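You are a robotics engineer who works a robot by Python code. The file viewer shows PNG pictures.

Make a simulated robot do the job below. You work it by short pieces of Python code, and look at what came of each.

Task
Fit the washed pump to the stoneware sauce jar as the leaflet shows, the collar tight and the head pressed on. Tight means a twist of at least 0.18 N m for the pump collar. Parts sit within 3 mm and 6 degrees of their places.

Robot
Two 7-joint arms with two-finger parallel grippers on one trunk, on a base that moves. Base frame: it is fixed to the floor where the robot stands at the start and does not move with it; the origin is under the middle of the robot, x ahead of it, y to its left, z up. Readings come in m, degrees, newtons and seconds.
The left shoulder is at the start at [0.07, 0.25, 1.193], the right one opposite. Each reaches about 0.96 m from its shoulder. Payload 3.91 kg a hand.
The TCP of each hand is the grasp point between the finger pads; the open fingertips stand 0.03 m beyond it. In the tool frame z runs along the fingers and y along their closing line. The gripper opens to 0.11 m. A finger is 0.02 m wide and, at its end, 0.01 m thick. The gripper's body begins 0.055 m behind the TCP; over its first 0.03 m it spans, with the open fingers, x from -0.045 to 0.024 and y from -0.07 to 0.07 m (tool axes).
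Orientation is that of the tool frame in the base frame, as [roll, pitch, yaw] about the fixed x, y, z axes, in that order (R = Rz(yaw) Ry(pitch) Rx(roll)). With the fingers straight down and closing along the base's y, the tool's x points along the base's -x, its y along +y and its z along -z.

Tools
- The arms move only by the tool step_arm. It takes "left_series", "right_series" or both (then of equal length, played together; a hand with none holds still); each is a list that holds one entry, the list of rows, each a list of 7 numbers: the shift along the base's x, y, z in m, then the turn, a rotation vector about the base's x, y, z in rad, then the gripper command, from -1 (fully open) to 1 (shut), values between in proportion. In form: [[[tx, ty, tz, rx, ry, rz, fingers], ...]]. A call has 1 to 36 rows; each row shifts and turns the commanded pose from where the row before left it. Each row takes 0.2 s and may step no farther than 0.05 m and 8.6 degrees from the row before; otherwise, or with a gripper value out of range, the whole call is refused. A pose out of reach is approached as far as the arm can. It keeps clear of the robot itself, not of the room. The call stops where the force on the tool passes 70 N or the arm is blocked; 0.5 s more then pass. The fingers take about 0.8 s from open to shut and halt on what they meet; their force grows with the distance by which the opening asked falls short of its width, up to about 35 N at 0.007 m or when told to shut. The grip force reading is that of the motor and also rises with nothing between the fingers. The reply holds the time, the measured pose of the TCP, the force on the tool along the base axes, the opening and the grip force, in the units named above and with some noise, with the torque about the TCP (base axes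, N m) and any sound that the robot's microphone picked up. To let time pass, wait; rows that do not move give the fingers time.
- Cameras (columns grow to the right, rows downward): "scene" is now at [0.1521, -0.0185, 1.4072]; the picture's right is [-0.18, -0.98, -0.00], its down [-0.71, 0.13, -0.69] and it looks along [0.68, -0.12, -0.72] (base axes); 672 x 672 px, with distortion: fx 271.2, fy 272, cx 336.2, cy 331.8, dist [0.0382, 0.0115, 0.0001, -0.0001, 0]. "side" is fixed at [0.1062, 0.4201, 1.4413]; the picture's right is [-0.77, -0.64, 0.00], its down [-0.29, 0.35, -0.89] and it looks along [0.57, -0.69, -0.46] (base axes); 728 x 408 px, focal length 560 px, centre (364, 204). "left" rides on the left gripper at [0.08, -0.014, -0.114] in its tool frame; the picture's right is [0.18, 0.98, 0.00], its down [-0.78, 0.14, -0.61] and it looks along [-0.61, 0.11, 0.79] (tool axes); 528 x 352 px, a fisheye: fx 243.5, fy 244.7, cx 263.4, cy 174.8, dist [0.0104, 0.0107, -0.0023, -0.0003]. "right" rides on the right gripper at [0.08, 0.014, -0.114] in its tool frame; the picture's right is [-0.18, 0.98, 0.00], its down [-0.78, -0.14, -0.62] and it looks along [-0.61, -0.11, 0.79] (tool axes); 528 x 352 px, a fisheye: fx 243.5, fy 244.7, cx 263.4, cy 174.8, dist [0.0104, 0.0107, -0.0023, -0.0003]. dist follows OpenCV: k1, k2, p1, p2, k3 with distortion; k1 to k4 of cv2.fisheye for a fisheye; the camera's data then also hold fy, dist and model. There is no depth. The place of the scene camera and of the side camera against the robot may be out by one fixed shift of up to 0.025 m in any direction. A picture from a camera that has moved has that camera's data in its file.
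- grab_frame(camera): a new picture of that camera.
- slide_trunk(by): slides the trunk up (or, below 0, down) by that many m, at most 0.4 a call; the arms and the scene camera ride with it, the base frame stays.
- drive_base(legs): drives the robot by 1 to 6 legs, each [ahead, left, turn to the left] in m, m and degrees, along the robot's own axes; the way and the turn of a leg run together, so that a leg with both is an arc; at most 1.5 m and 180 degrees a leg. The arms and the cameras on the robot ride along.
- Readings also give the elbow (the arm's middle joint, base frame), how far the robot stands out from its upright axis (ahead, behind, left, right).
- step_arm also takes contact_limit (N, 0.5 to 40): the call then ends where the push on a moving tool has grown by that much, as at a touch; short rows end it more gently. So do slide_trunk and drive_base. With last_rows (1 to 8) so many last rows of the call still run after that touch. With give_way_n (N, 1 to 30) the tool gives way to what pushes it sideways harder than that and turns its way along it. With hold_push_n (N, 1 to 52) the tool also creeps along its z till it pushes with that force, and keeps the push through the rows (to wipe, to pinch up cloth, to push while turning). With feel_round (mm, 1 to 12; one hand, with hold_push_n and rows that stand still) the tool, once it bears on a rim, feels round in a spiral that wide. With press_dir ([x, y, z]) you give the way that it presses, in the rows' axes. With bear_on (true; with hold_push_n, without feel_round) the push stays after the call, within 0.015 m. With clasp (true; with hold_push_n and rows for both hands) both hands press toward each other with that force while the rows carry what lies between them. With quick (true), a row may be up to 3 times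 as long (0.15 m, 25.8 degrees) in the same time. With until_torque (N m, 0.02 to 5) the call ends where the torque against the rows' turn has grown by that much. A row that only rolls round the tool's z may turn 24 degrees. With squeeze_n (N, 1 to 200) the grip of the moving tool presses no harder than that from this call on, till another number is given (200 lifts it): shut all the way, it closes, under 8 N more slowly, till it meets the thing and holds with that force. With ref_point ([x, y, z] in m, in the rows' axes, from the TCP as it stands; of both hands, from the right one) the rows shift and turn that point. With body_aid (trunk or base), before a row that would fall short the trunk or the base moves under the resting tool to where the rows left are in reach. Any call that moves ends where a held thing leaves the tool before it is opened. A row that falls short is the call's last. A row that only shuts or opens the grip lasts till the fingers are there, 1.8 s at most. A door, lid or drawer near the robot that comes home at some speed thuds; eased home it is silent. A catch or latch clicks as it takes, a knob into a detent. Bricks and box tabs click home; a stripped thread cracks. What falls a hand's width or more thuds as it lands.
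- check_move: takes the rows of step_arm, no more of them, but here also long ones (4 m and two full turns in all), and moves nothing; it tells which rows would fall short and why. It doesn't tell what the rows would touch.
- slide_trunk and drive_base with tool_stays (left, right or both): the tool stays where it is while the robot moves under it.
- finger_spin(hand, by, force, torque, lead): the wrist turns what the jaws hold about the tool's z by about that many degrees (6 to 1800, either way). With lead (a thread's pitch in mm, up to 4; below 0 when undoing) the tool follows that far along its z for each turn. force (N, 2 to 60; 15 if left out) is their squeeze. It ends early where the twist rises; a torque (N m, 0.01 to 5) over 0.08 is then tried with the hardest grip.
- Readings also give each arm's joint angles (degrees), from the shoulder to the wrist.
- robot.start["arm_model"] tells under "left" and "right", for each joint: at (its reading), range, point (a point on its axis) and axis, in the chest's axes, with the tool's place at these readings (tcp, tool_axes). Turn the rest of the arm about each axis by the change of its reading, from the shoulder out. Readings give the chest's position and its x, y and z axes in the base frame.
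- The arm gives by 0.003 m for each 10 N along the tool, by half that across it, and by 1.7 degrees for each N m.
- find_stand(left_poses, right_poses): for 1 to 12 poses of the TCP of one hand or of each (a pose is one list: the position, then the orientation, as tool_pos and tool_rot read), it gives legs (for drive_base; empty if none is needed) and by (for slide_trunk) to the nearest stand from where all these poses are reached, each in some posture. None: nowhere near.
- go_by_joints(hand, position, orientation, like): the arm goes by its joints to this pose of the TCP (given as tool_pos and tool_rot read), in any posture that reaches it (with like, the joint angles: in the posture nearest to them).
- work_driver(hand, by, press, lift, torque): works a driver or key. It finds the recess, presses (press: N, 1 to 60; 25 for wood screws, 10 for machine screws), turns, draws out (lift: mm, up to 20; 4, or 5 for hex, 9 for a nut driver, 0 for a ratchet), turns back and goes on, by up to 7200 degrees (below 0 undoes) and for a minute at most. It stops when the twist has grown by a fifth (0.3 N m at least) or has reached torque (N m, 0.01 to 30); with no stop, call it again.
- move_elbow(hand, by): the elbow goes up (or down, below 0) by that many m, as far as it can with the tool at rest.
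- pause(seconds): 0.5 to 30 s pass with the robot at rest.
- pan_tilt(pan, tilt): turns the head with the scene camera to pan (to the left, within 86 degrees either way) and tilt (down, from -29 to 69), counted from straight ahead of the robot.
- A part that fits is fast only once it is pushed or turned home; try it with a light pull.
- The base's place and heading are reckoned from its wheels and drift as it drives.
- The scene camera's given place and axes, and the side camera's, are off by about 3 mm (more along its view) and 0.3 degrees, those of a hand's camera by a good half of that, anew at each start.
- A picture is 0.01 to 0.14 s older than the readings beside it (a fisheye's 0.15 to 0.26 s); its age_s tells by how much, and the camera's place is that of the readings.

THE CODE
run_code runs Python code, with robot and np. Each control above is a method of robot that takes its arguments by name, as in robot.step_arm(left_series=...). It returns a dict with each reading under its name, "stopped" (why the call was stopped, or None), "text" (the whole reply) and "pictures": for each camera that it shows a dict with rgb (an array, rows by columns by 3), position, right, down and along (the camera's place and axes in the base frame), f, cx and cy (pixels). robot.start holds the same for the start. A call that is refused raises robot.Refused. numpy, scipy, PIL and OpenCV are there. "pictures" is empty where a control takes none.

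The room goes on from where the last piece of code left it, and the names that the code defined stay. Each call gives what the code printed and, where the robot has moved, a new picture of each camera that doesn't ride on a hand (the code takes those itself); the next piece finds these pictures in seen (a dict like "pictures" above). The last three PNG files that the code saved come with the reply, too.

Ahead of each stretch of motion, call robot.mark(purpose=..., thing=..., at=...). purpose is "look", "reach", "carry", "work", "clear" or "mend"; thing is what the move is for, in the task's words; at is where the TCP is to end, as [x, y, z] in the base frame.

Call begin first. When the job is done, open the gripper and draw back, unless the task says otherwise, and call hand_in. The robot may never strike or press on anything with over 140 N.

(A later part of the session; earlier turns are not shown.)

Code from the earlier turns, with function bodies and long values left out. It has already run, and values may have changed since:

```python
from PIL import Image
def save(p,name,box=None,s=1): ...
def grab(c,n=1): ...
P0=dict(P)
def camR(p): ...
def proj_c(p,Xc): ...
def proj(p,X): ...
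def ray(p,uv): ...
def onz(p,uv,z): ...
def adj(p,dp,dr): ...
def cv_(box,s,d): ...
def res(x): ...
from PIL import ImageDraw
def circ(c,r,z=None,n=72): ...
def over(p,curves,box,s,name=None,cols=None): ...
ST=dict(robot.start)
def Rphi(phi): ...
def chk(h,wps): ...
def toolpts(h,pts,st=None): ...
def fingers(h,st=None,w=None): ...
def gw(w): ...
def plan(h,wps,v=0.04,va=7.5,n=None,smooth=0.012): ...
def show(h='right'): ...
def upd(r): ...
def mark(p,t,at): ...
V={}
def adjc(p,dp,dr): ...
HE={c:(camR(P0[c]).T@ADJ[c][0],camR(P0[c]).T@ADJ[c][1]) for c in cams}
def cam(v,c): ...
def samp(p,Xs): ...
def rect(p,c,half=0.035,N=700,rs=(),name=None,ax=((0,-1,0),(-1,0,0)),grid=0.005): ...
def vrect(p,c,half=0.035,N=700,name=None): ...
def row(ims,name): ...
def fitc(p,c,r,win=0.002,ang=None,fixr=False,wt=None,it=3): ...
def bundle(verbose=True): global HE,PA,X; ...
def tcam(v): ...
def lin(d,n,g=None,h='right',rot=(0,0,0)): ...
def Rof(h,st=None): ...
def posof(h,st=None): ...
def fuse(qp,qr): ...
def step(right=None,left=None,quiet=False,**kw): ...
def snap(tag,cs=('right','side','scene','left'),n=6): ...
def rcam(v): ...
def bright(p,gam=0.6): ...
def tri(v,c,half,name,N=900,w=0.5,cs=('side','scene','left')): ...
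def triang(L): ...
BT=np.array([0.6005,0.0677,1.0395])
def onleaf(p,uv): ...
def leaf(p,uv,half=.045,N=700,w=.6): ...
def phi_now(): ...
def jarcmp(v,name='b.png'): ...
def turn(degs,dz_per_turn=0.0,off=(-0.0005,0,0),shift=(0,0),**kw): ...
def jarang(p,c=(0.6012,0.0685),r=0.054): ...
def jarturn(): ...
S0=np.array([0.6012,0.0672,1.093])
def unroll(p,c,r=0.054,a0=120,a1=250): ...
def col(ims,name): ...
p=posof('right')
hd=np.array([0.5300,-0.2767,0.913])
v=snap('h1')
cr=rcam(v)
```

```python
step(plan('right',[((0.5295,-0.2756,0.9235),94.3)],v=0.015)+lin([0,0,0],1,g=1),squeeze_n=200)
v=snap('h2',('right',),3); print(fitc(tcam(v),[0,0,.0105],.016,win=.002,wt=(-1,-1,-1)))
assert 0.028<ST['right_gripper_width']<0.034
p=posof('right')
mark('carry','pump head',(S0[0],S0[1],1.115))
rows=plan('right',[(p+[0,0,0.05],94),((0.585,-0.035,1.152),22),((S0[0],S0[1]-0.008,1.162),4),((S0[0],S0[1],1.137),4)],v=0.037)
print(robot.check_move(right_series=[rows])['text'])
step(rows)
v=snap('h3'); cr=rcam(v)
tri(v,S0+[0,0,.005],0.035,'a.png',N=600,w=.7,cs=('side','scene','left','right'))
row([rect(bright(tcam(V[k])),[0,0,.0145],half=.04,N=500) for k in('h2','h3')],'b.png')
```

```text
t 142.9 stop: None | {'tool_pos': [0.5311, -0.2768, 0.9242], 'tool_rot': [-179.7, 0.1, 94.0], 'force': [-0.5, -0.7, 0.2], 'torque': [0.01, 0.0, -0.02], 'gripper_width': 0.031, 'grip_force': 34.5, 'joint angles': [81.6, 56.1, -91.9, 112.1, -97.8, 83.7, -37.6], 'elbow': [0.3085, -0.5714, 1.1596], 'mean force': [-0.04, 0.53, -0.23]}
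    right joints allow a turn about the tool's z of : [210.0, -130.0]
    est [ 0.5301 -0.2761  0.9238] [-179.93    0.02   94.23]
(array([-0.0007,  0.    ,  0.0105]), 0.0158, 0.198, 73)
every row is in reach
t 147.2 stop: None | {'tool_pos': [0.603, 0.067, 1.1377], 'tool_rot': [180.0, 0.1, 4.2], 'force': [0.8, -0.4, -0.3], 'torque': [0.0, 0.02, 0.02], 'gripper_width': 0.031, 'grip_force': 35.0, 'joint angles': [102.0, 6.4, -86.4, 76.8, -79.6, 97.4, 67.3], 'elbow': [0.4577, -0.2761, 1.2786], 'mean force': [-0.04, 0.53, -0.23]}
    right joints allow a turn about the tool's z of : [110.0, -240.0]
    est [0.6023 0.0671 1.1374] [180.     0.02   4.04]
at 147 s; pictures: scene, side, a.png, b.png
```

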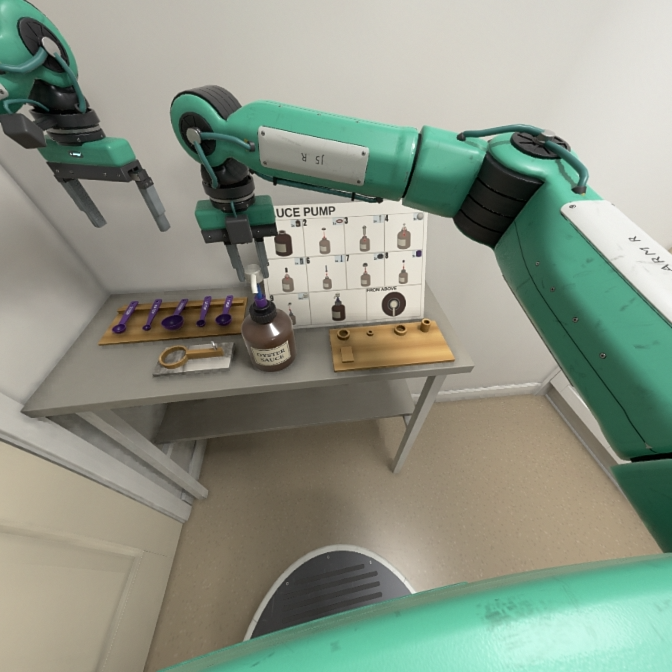

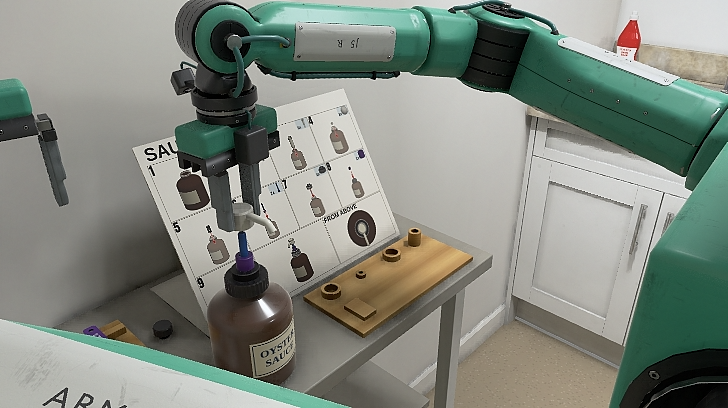

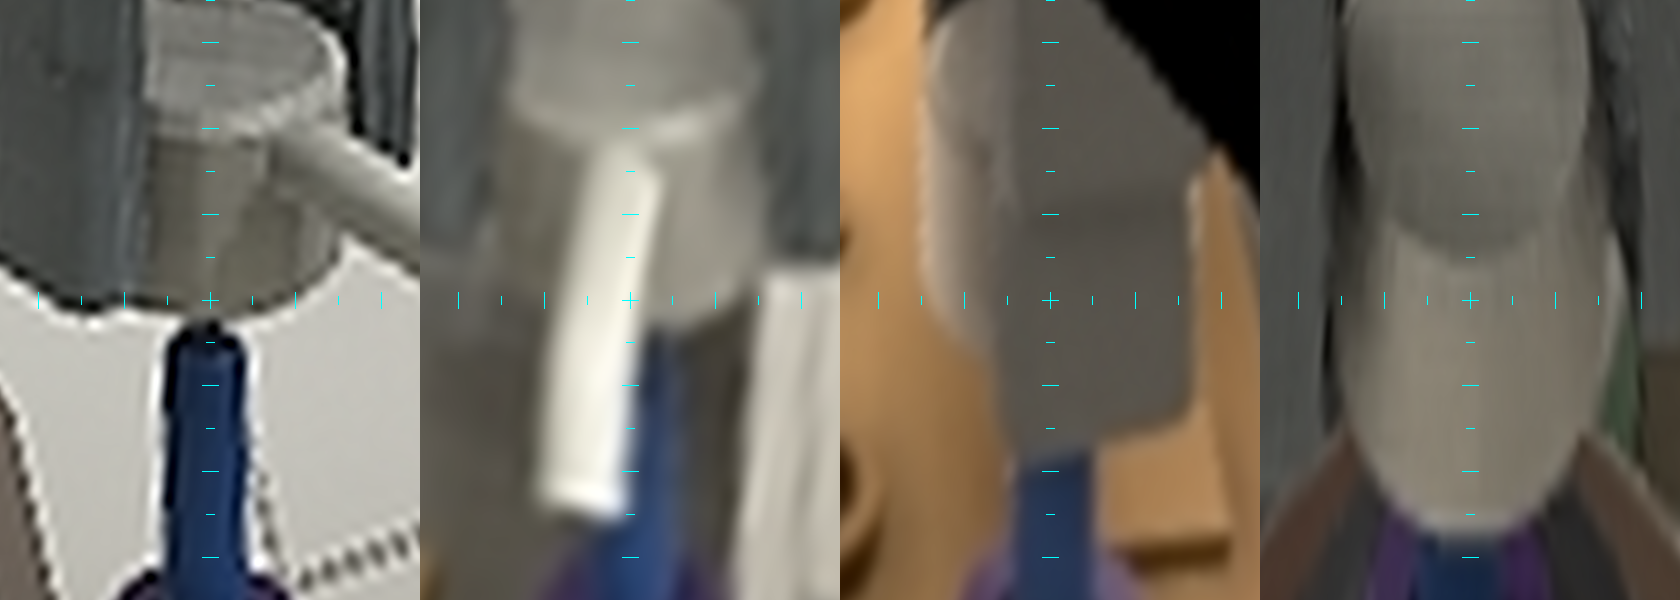

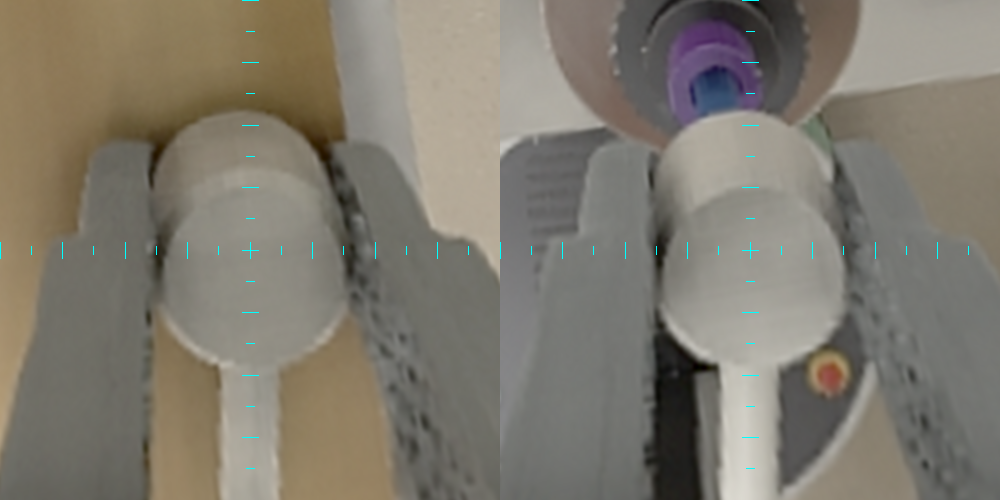

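```python
step(lin([0.0006,-0.0005,-0.007],2))
v=snap('h4'); cr=rcam(v)
tri(v,S0+[0,0,.005],0.035,'a.png',N=700,w=.6,cs=('side','scene','left','right'))
```

```text
t 147.9 stop: None | {'tool_pos': [0.6025, 0.0681, 1.13], 'tool_rot': [180.0, 0.1, 4.2], 'force': [0.9, -0.1, 0.9], 'torque': [0.0, -0.02, -0.02], 'gripper_width': 0.031, 'grip_force': 35.3, 'joint angles': [101.4, 6.4, -86.8, 77.0, -80.0, 96.9, 67.4], 'elbow': [0.4631, -0.2746, 1.2744], 'mean force': [-0.04, 0.53, -0.23]}
    right joints allow a turn about the tool's z of : [130.0, -240.0]
    est [0.6027 0.0672 1.1303] [180.     0.04   4.07]
at 148 s; pictures: scene, side, a.png
```

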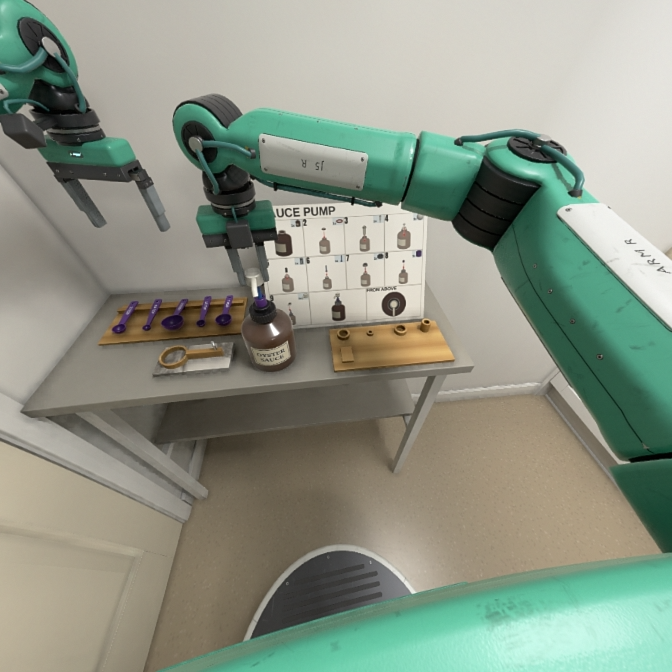

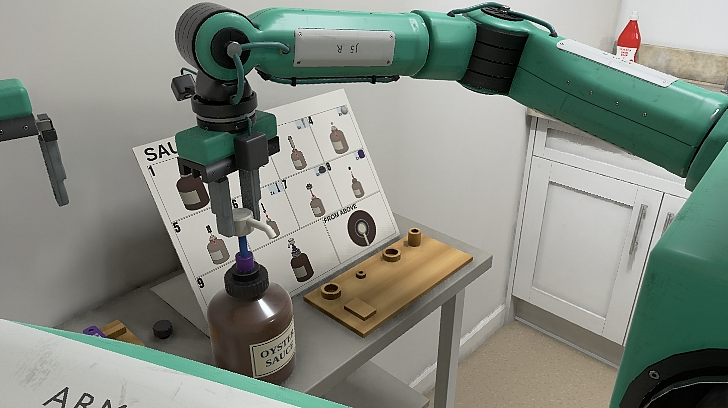

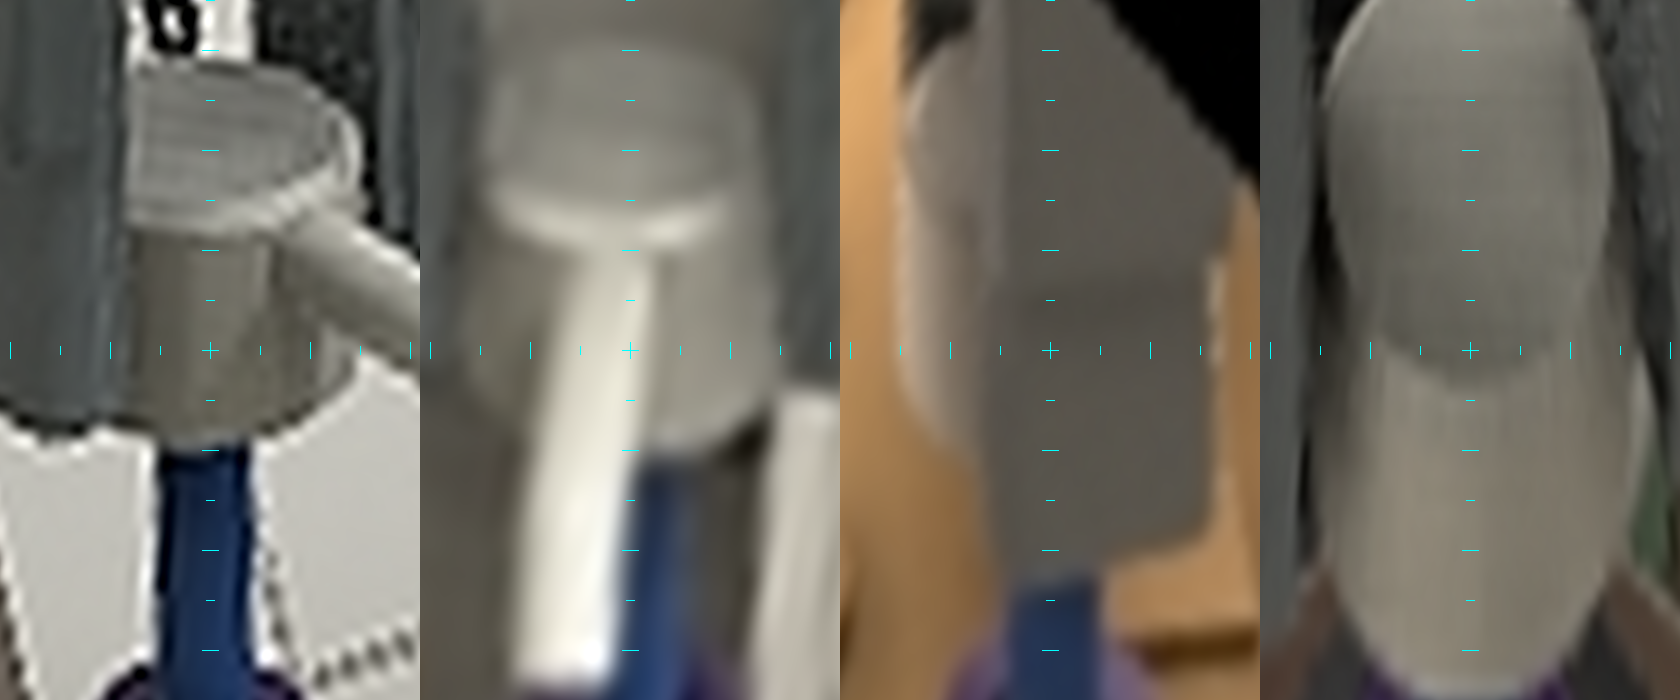

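```python
row([vrect(rcam(V[k]),S0+[0,0,-.01],half=.06,N=1200).crop((350,0,850,1200)) for k in('h3','h4')]+[vrect(cam(V['h4'],'scene'),S0+[0,0,-.01],half=.06,N=1200).crop((350,0,850,1200))],'a.png')
for k in('h3','h4'):
    c_=rcam(V[k]); pz=V[k]['p']
    print(k,pz,fitc(c_,pz-[0,0,.0105],.0148,win=.0015),fitc(c_,[0.6012,.0675,1.0605],.0058,win=.0015,wt=(1,0,1),ang=[(-110,110)]))
    print('   side',fitc(cam(V[k],'side'),pz-[0,0,.034],.016,win=.003,wt=(1,1,1),ang=[(108,122),(165,215)],fixr=True))
```

```text
h3 [0.6023 0.0671 1.1374] (array([0.6002, 0.0671, 1.1269]), 0.01423, 0.238, 90) (array([0.6017, 0.0662, 1.0605]), 0.00645, 0.079, 74)
   side (array([0.6034, 0.0665, 1.1034]), 0.016, 0.139, 22)
h4 [0.6027 0.0672 1.1303] (array([0.6007, 0.0672, 1.1198]), 0.01418, 0.2, 86) (array([0.6042, 0.0682, 1.0605]), 0.0049, 0.145, 55)
   side (array([0.6041, 0.0665, 1.0963]), 0.016, 0.29, 22)
at 148 s; pictures: a.png
```

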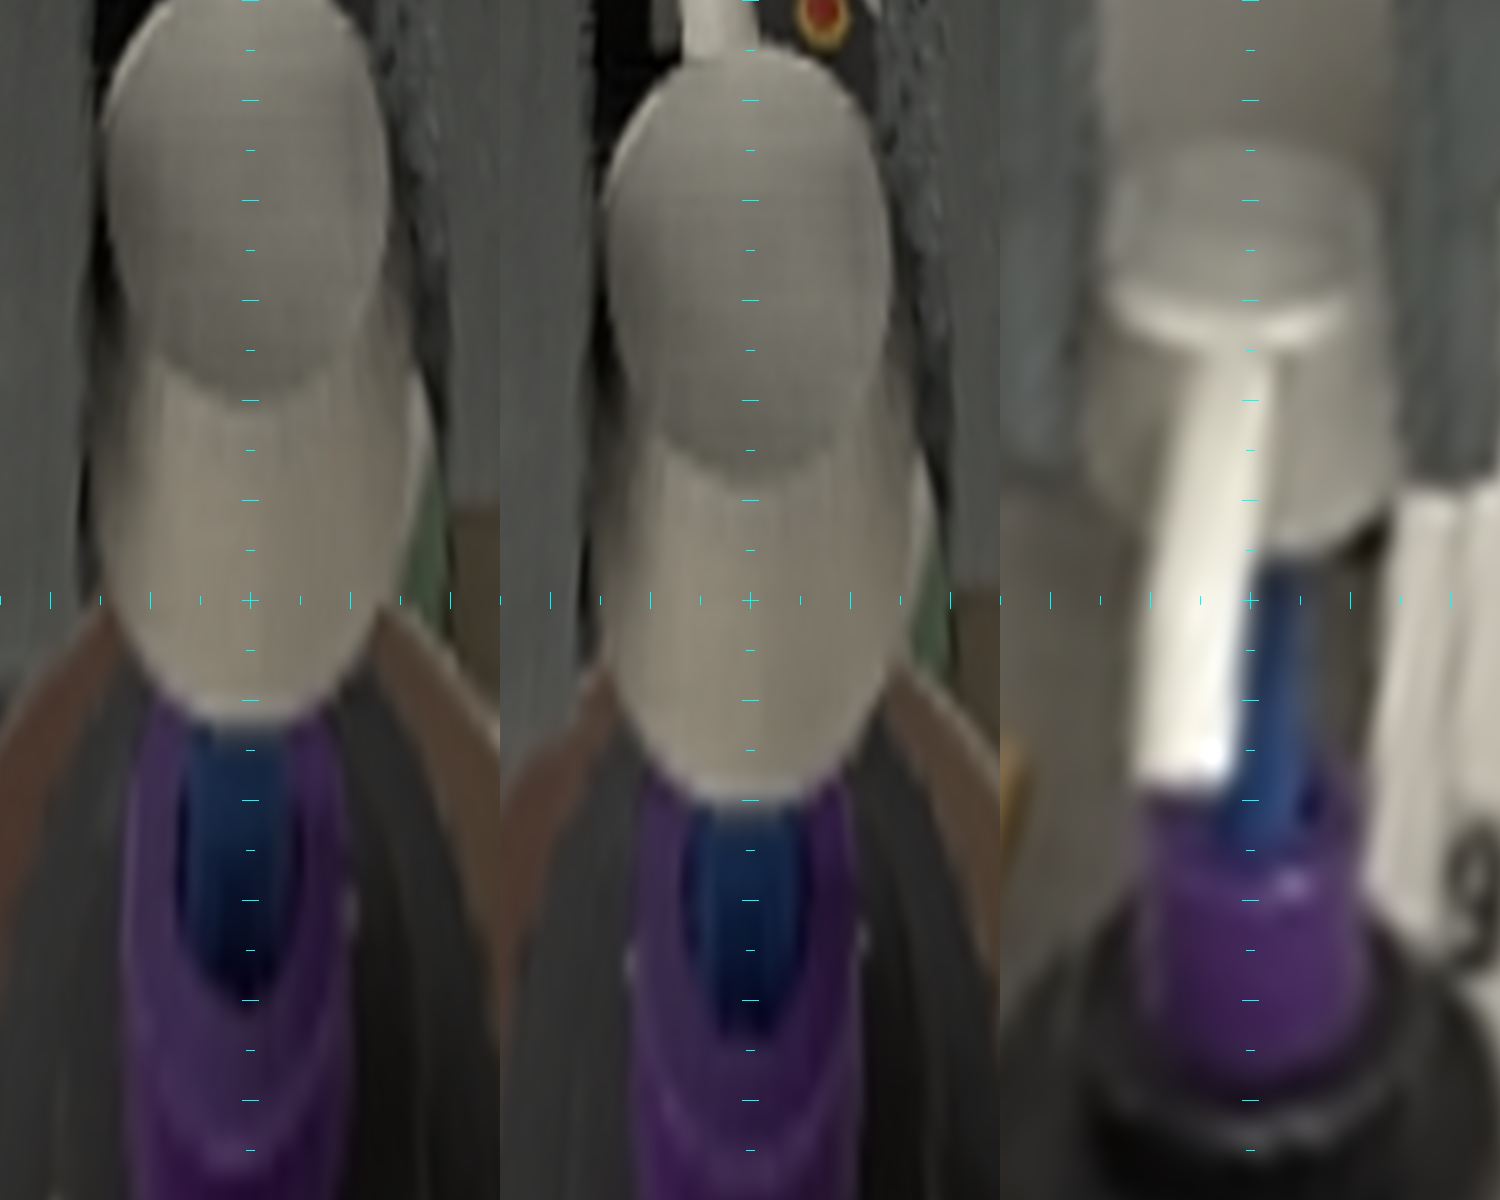

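```python
step(lin([0.0003,-0.0006,-0.001],1)+lin([0,0,-0.026],13),contact_limit=4)
v=snap('h5'); cr=rcam(v)
tri(v,S0+[0,0,-.01],0.045,'a.png',N=700,w=.6,cs=('side','scene','left','right'))
```

```text
t 149.8 stop: stopped in row 7 (right hand): the force on the tool changed by as much as was asked; the commanded pose now lies on the row's line, as far along as the tool got | {'tool_pos': [0.602, 0.0654, 1.1232], 'tool_rot': [180.0, 0.1, 4.2], 'force': [-0.2, 1.0, -0.2], 'torque': [0.02, -0.03, 0.0], 'gripper_width': 0.031, 'grip_force': 35.2, 'joint angles': [100.9, 6.8, -87.1, 77.6, -80.5, 96.4, 67.4], 'elbow': [0.4633, -0.278, 1.2743], 'mean force': [-0.04, 0.53, -0.23]}
    right joints allow a turn about the tool's z of : [130.0, -240.0]
    stopped in row 7 (right hand) : the force on the tool changed by as much as was asked; the commanded pose now lies on the row's line, as far along as the tool got
    est [0.602  0.0654 1.1232] [180.     0.06   4.12]
at 150 s; pictures: scene, side, a.png
```

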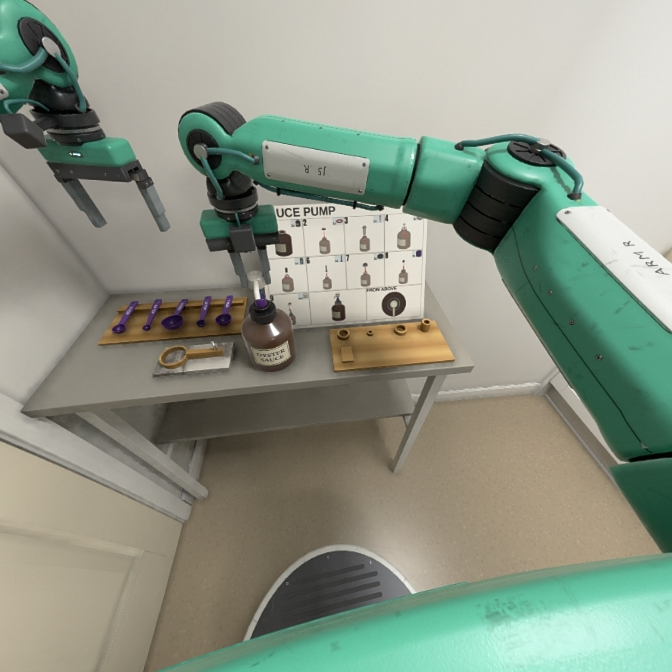

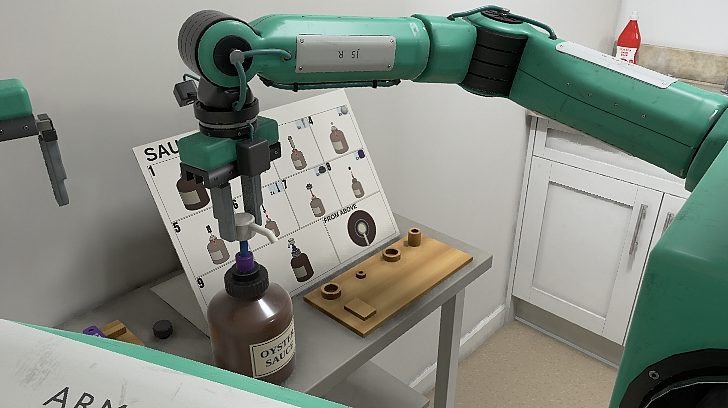

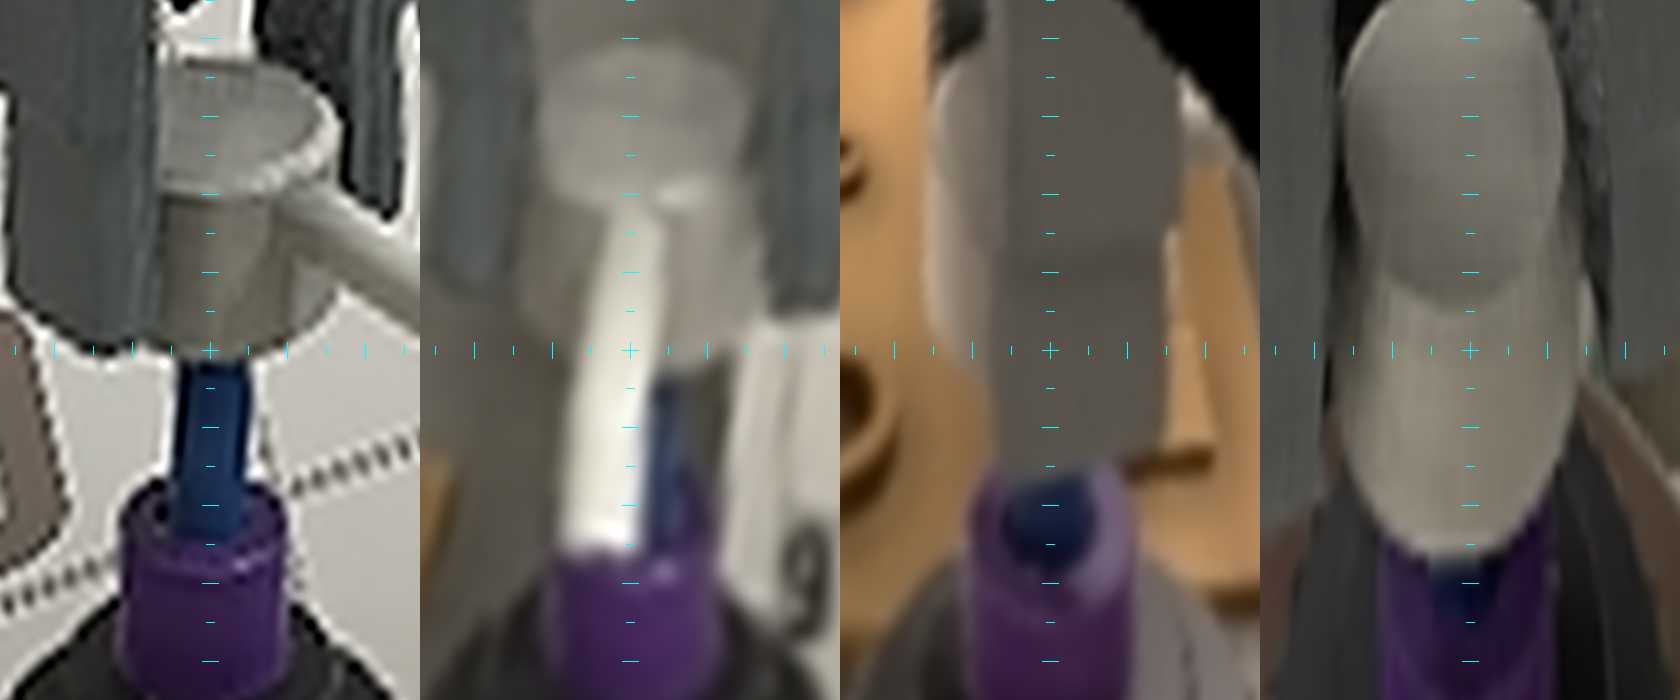

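```python
mark('work','pump head',(0.602,0.0668,1.114))
step(lin([0.0002,0.0014,-0.0005],1)+lin([0,0,-0.021],14),contact_limit=25)
v=snap('h6'); cr=rcam(v)
tri(v,S0+[0,0,-.01],0.045,'a.png',N=700,w=.6,cs=('side','scene','left','right'))
row([rect(bright(tcam(V[k])),[0,0,.0145],half=.04,N=500) for k in('h5','h6')],'b.png')
print([l for l in ST['text'].split('\n') if not l.startswith(('left','right'))])
```

```text
t 153.4 stop: stopped in row 15 (right hand): the force on the tool changed by as much as was asked; the commanded pose now lies on the row's line, as far along as the tool got | {'tool_pos': [0.6026, 0.068, 1.1147], 'tool_rot': [180.0, -0.3, 4.2], 'force': [0.5, -0.5, 0.8], 'torque': [-0.02, -0.06, -0.03], 'gripper_width': 0.031, 'grip_force': 35.2, 'joint angles': [100.3, 6.7, -87.5, 77.9, -81.2, 95.5, 67.7], 'elbow': [0.4639, -0.2782, 1.267], 'mean force': [-0.04, 0.53, -0.23]}
    right joints allow a turn about the tool's z of : [130.0, -240.0]
    heard : snap
    stopped in row 15 (right hand) : the force on the tool changed by as much as was asked; the commanded pose now lies on the row's line, as far along as the tool got
    est [0.6026 0.068  1.1147] [-180.     -0.1     4.16]
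['t: 153.4', 'trunk travel left (down, up): [-0.63, 0.31]', 'robot x, y, heading: [-0.0015, -0.0027, 0.2]', 'stands out: [0.773, 0.29, 0.528, 0.343]', 'chest position: [0.0055, 0.0013, 1.1942]', 'chest axes: [[1.0, 0.0, -0.0046], [0.0, 1.0, -0.001], [0.0046, 0.001, 1.0]]', 'head pan, tilt: [-10.2, 45.8]', 'heard: snap', "stopped in row 15 (right hand): the force on the tool changed by as much as was asked; the commanded pose now lies on the row's line, as far along as the tool got"]
at 153 s; pictures: scene, side, a.png, b.png
```

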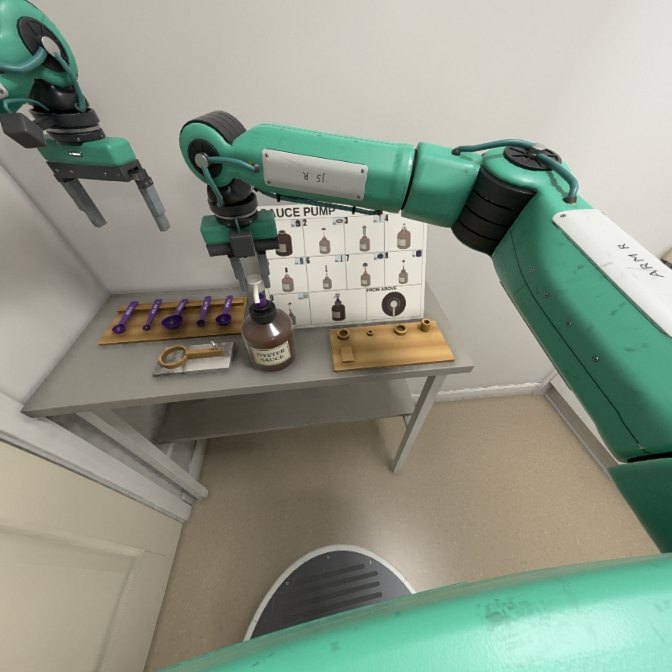

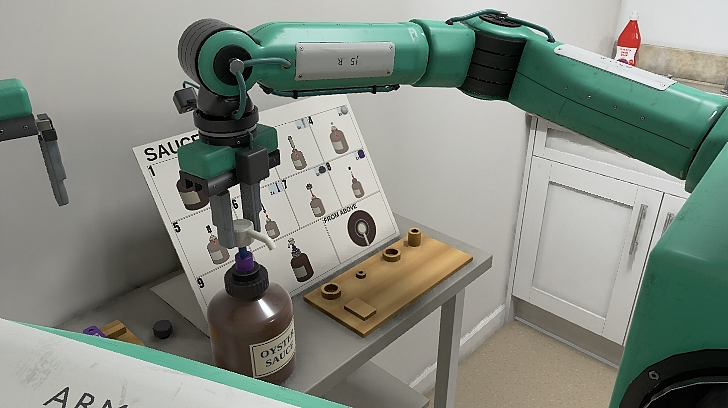

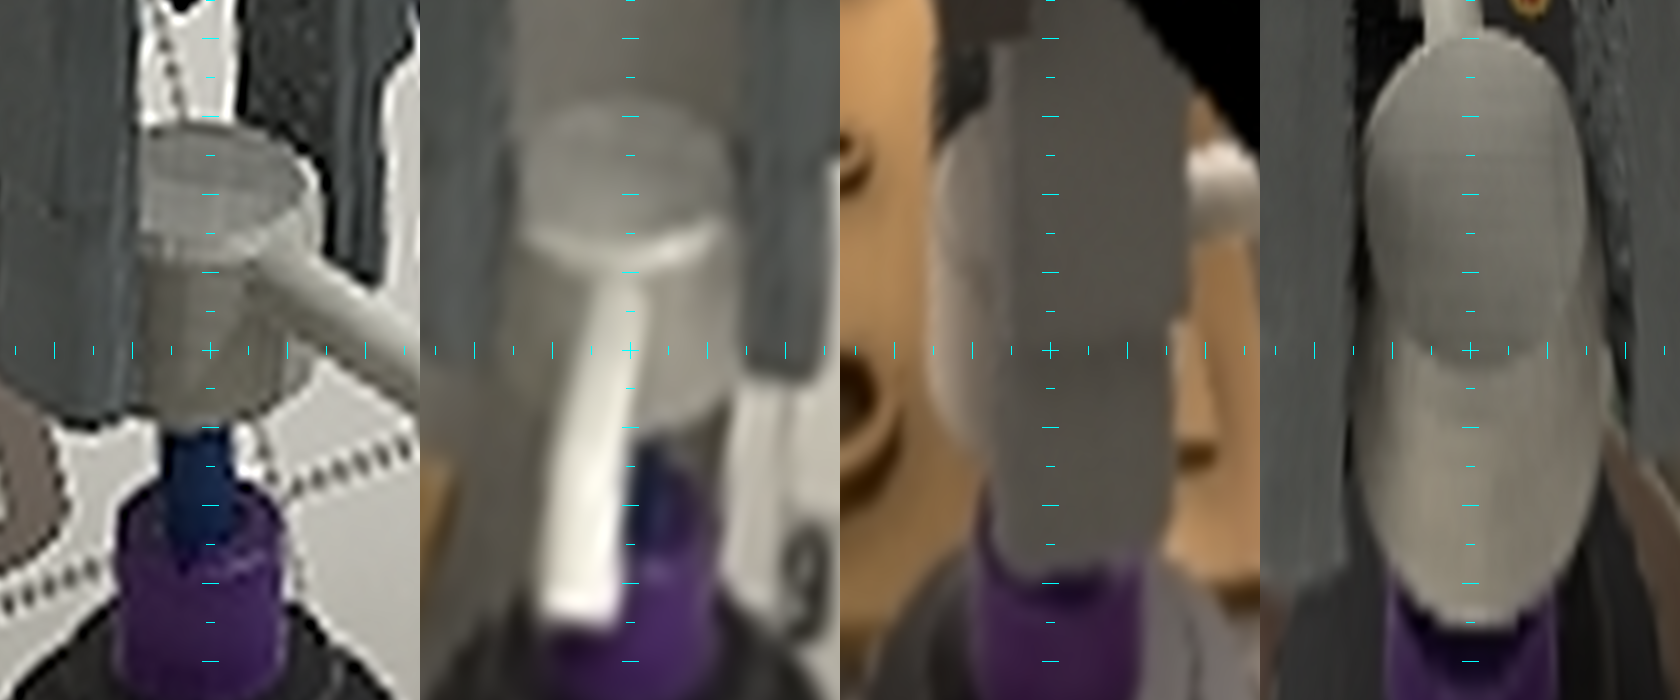

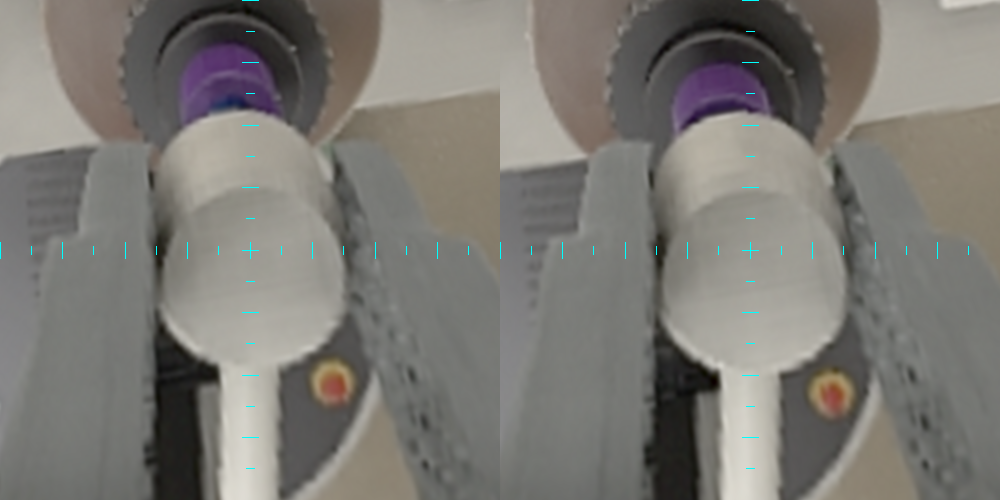

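```python
z0=posof('right')[2]
step(lin([0,-0.0005,0.0021],3)+lin([0,0,0.0135],4)+lin([0,0,0.0084],12),contact_limit=2.5)
v=snap('h7',n=3); print('rose',posof('right')[2]-z0)
tri(v,S0+[0,0,-.005],0.055,'a.png',N=700,w=.6,cs=('side','scene','left','right'))
```

```text
t 156.5 stop: stopped in row 13 (right hand): the force on the tool changed by as much as was asked; the commanded pose now lies on the row's line, as far along as the tool got | {'tool_pos': [0.6023, 0.067, 1.1322], 'tool_rot': [180.0, -0.2, 4.1], 'force': [-0.1, 0.6, -0.8], 'torque': [-0.02, -0.01, 0.0], 'gripper_width': 0.031, 'grip_force': 35.5, 'joint angles': [101.6, 6.5, -86.6, 77.1, -80.2, 96.8, 67.4], 'elbow': [0.4627, -0.2753, 1.277], 'mean force': [-0.04, 0.53, -0.23]}
    right joints allow a turn about the tool's z of : [110.0, -240.0]
    stopped in row 13 (right hand) : the force on the tool changed by as much as was asked; the commanded pose now lies on the row's line, as far along as the tool got
    est [0.6023 0.067  1.1322] [-180.     -0.15    4.13]
rose 0.01750000000000007
at 157 s; pictures: scene, side, a.png
```

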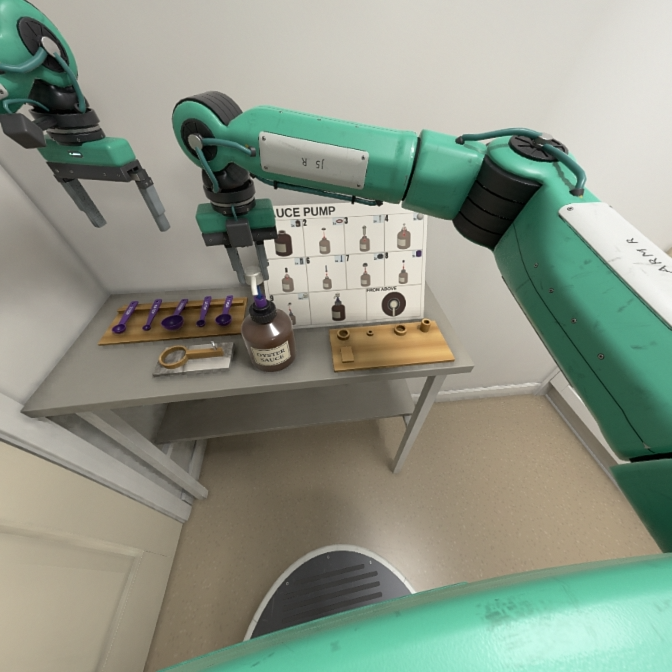

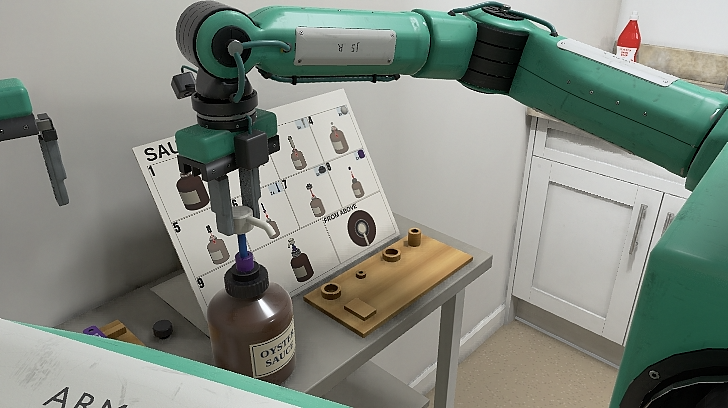

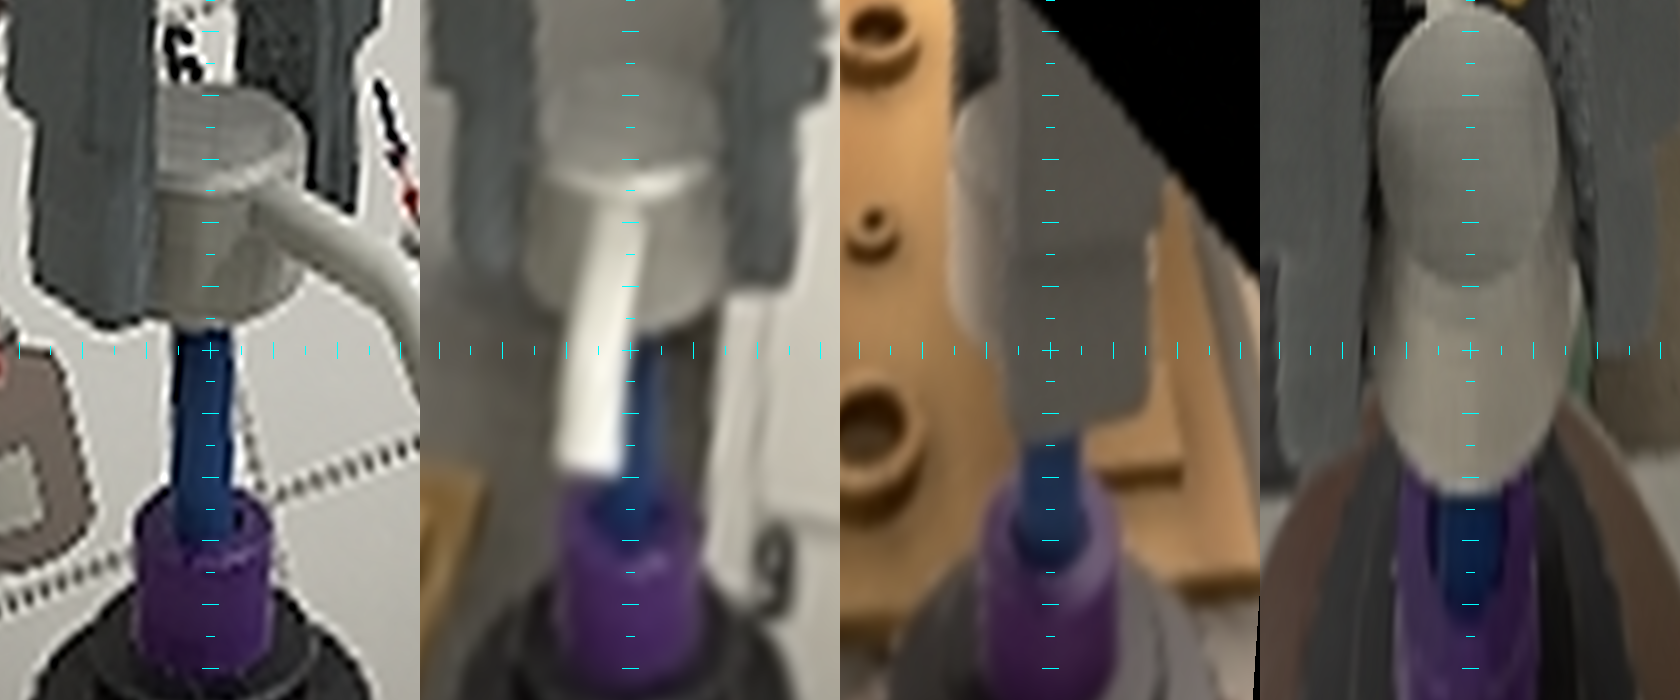

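```python
step(lin([0,0,-0.0135],3)+lin([0,0,-0.008],8),contact_limit=3)
print('z',posof('right')[2],z0)
assert abs(posof('right')[2]-z0)<0.003
mark('clear','pump head',(0.56,-0.10,1.19))
step(lin([0,0,0],1,g=gw(0.06)))
v=snap('h8')
tri(v,S0+[0,0,-.015],0.055,'a.png',N=700,w=.6,cs=('side','scene','left','right'))
rect(bright(rcam(v)),[0.59,0.067,1.099],half=.05,N=700,name='b.png')
print(jarturn())
```

```text
t 159.1 stop: stopped in row 10 (right hand): the force on the tool changed by as much as was asked; the commanded pose now lies on the row's line, as far along as the tool got | {'tool_pos': [0.6016, 0.0674, 1.1153], 'tool_rot': [180.0, 0.0, 4.1], 'force': [0.8, -0.1, 1.3], 'torque': [-0.04, 0.0, -0.03], 'gripper_width': 0.031, 'grip_force': 34.9, 'joint angles': [100.3, 6.8, -87.4, 78.0, -81.1, 95.6, 67.7], 'elbow': [0.4614, -0.2786, 1.2658], 'mean force': [-0.04, 0.53, -0.23]}
    right joints allow a turn about the tool's z of : [130.0, -240.0]
    stopped in row 10 (right hand) : the force on the tool changed by as much as was asked; the commanded pose now lies on the row's line, as far along as the tool got
    est [0.6016 0.0674 1.1153] [-180.     -0.08    4.12]
z 1.1153 1.1147
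t 159.7 stop: None | {'tool_pos': [0.6016, 0.0675, 1.1153], 'tool_rot': [179.9, 0.0, 4.2], 'force': [-0.1, -0.4, -0.1], 'torque': [-0.03, 0.01, -0.02], 'gripper_width': 0.06, 'grip_force': 0.2, 'joint angles': [100.3, 6.7, -87.4, 77.9, -81.1, 95.7, 67.7], 'elbow': [0.4614, -0.2786, 1.2658], 'mean force': [0.11, 0.09, 0.09]}
    left_mean force : [0.3, -0.33, 0.12]
    right_mean force : [0.11, 0.09, 0.09]
    right joints allow a turn about the tool's z of : [130.0, -240.0]
    est [0.6016 0.0675 1.1153] [179.97  -0.05   4.14]
(np.float64(2.0), 0.88)
at 160 s; pictures: scene, side, a.png, b.png
```

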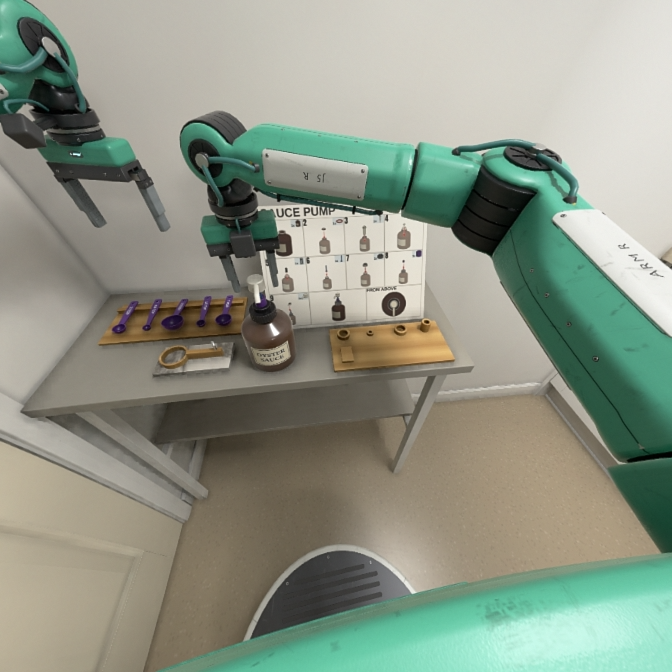

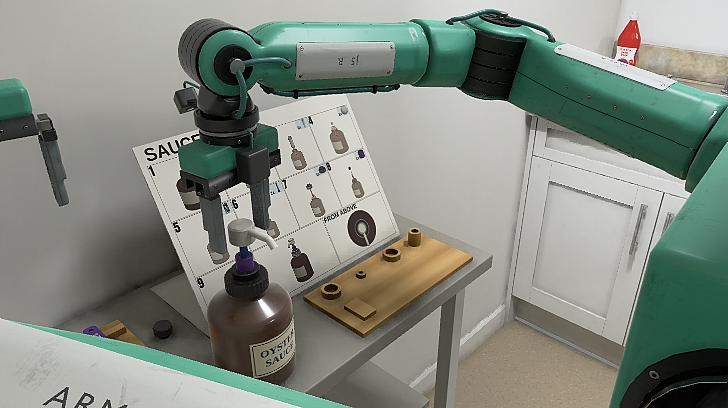

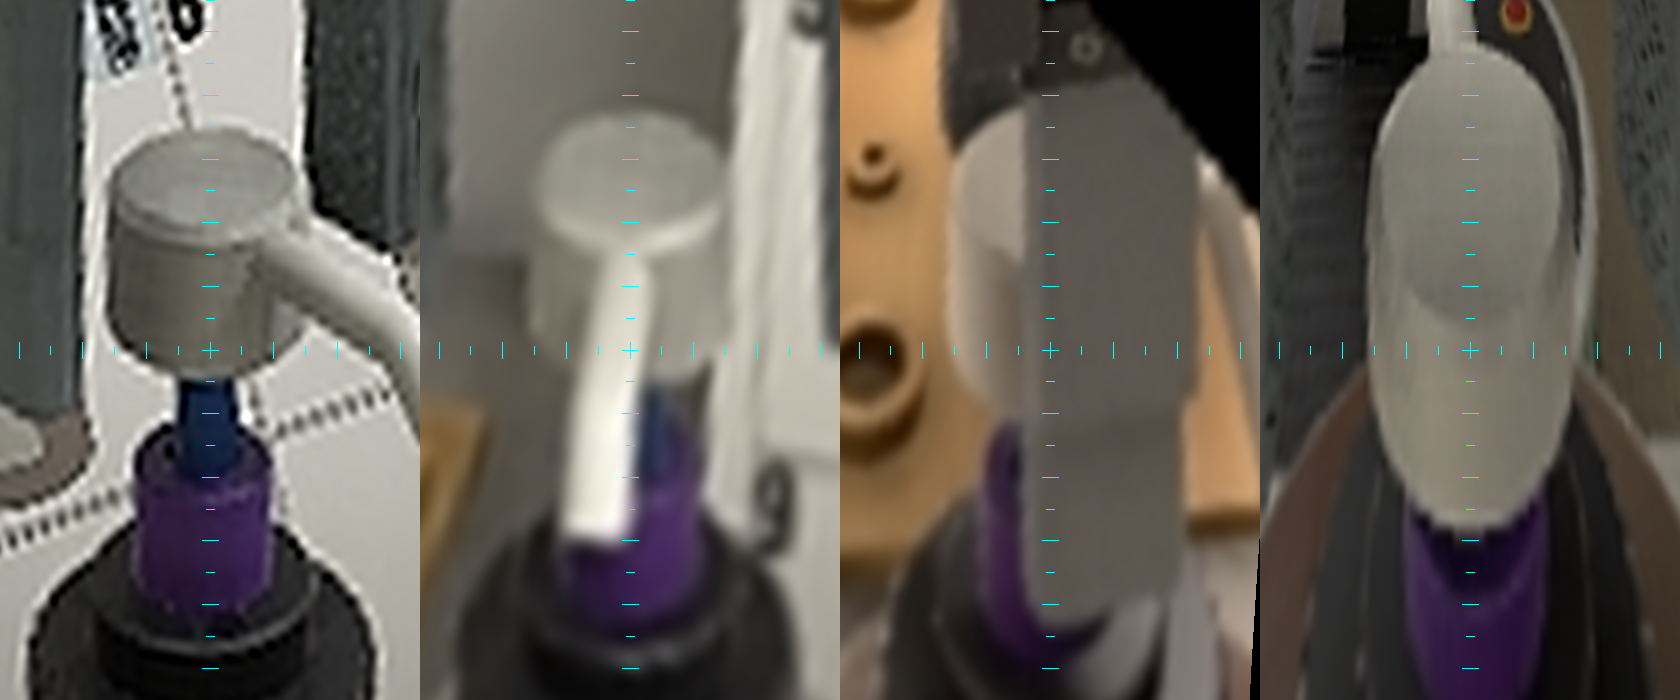

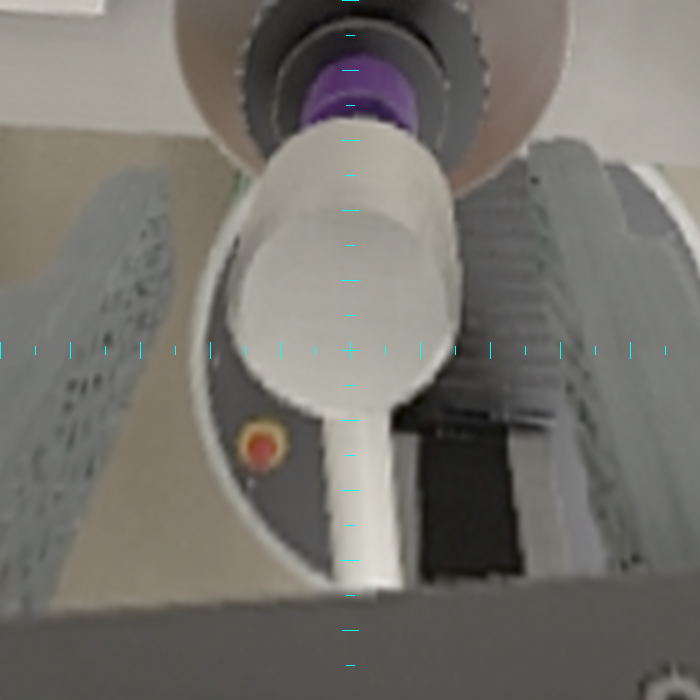

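```python
p=posof('right')
step(plan('right',[(p+[0,0,0.065],4,gw(0.085)),((0.56,-0.10,1.19),4,-1.0)]))
v=snap('end')
row([over(P0['side'],[],(130,160,500,400),2.2),over(v['side'],[],(130,160,500,400),2.2)],'a.png')
tri(v,np.array([0.6012,0.0675,1.02]),0.11,'b.png',N=800,w=.7)
print(jarturn())
```

```text
t 162.4 stop: None | {'tool_pos': [0.5614, -0.1012, 1.1871], 'tool_rot': [179.9, -0.1, 3.6], 'force': [1.3, -0.6, 0.4], 'torque': [-0.01, 0.01, -0.01], 'gripper_width': 0.1079, 'grip_force': 0.0, 'joint angles': [106.6, 29.9, -84.1, 97.2, -73.9, 101.8, 66.1], 'elbow': [0.4099, -0.4324, 1.2983], 'mean force': [0.11, 0.09, 0.09]}
    right joints allow a turn about the tool's z of : [110.0, -240.0]
    est [ 0.5606 -0.1005  1.1887] [179.97  -0.03   3.89]
(np.float64(2.0), 0.88)
at 162 s; pictures: scene, side, a.png, b.png
```

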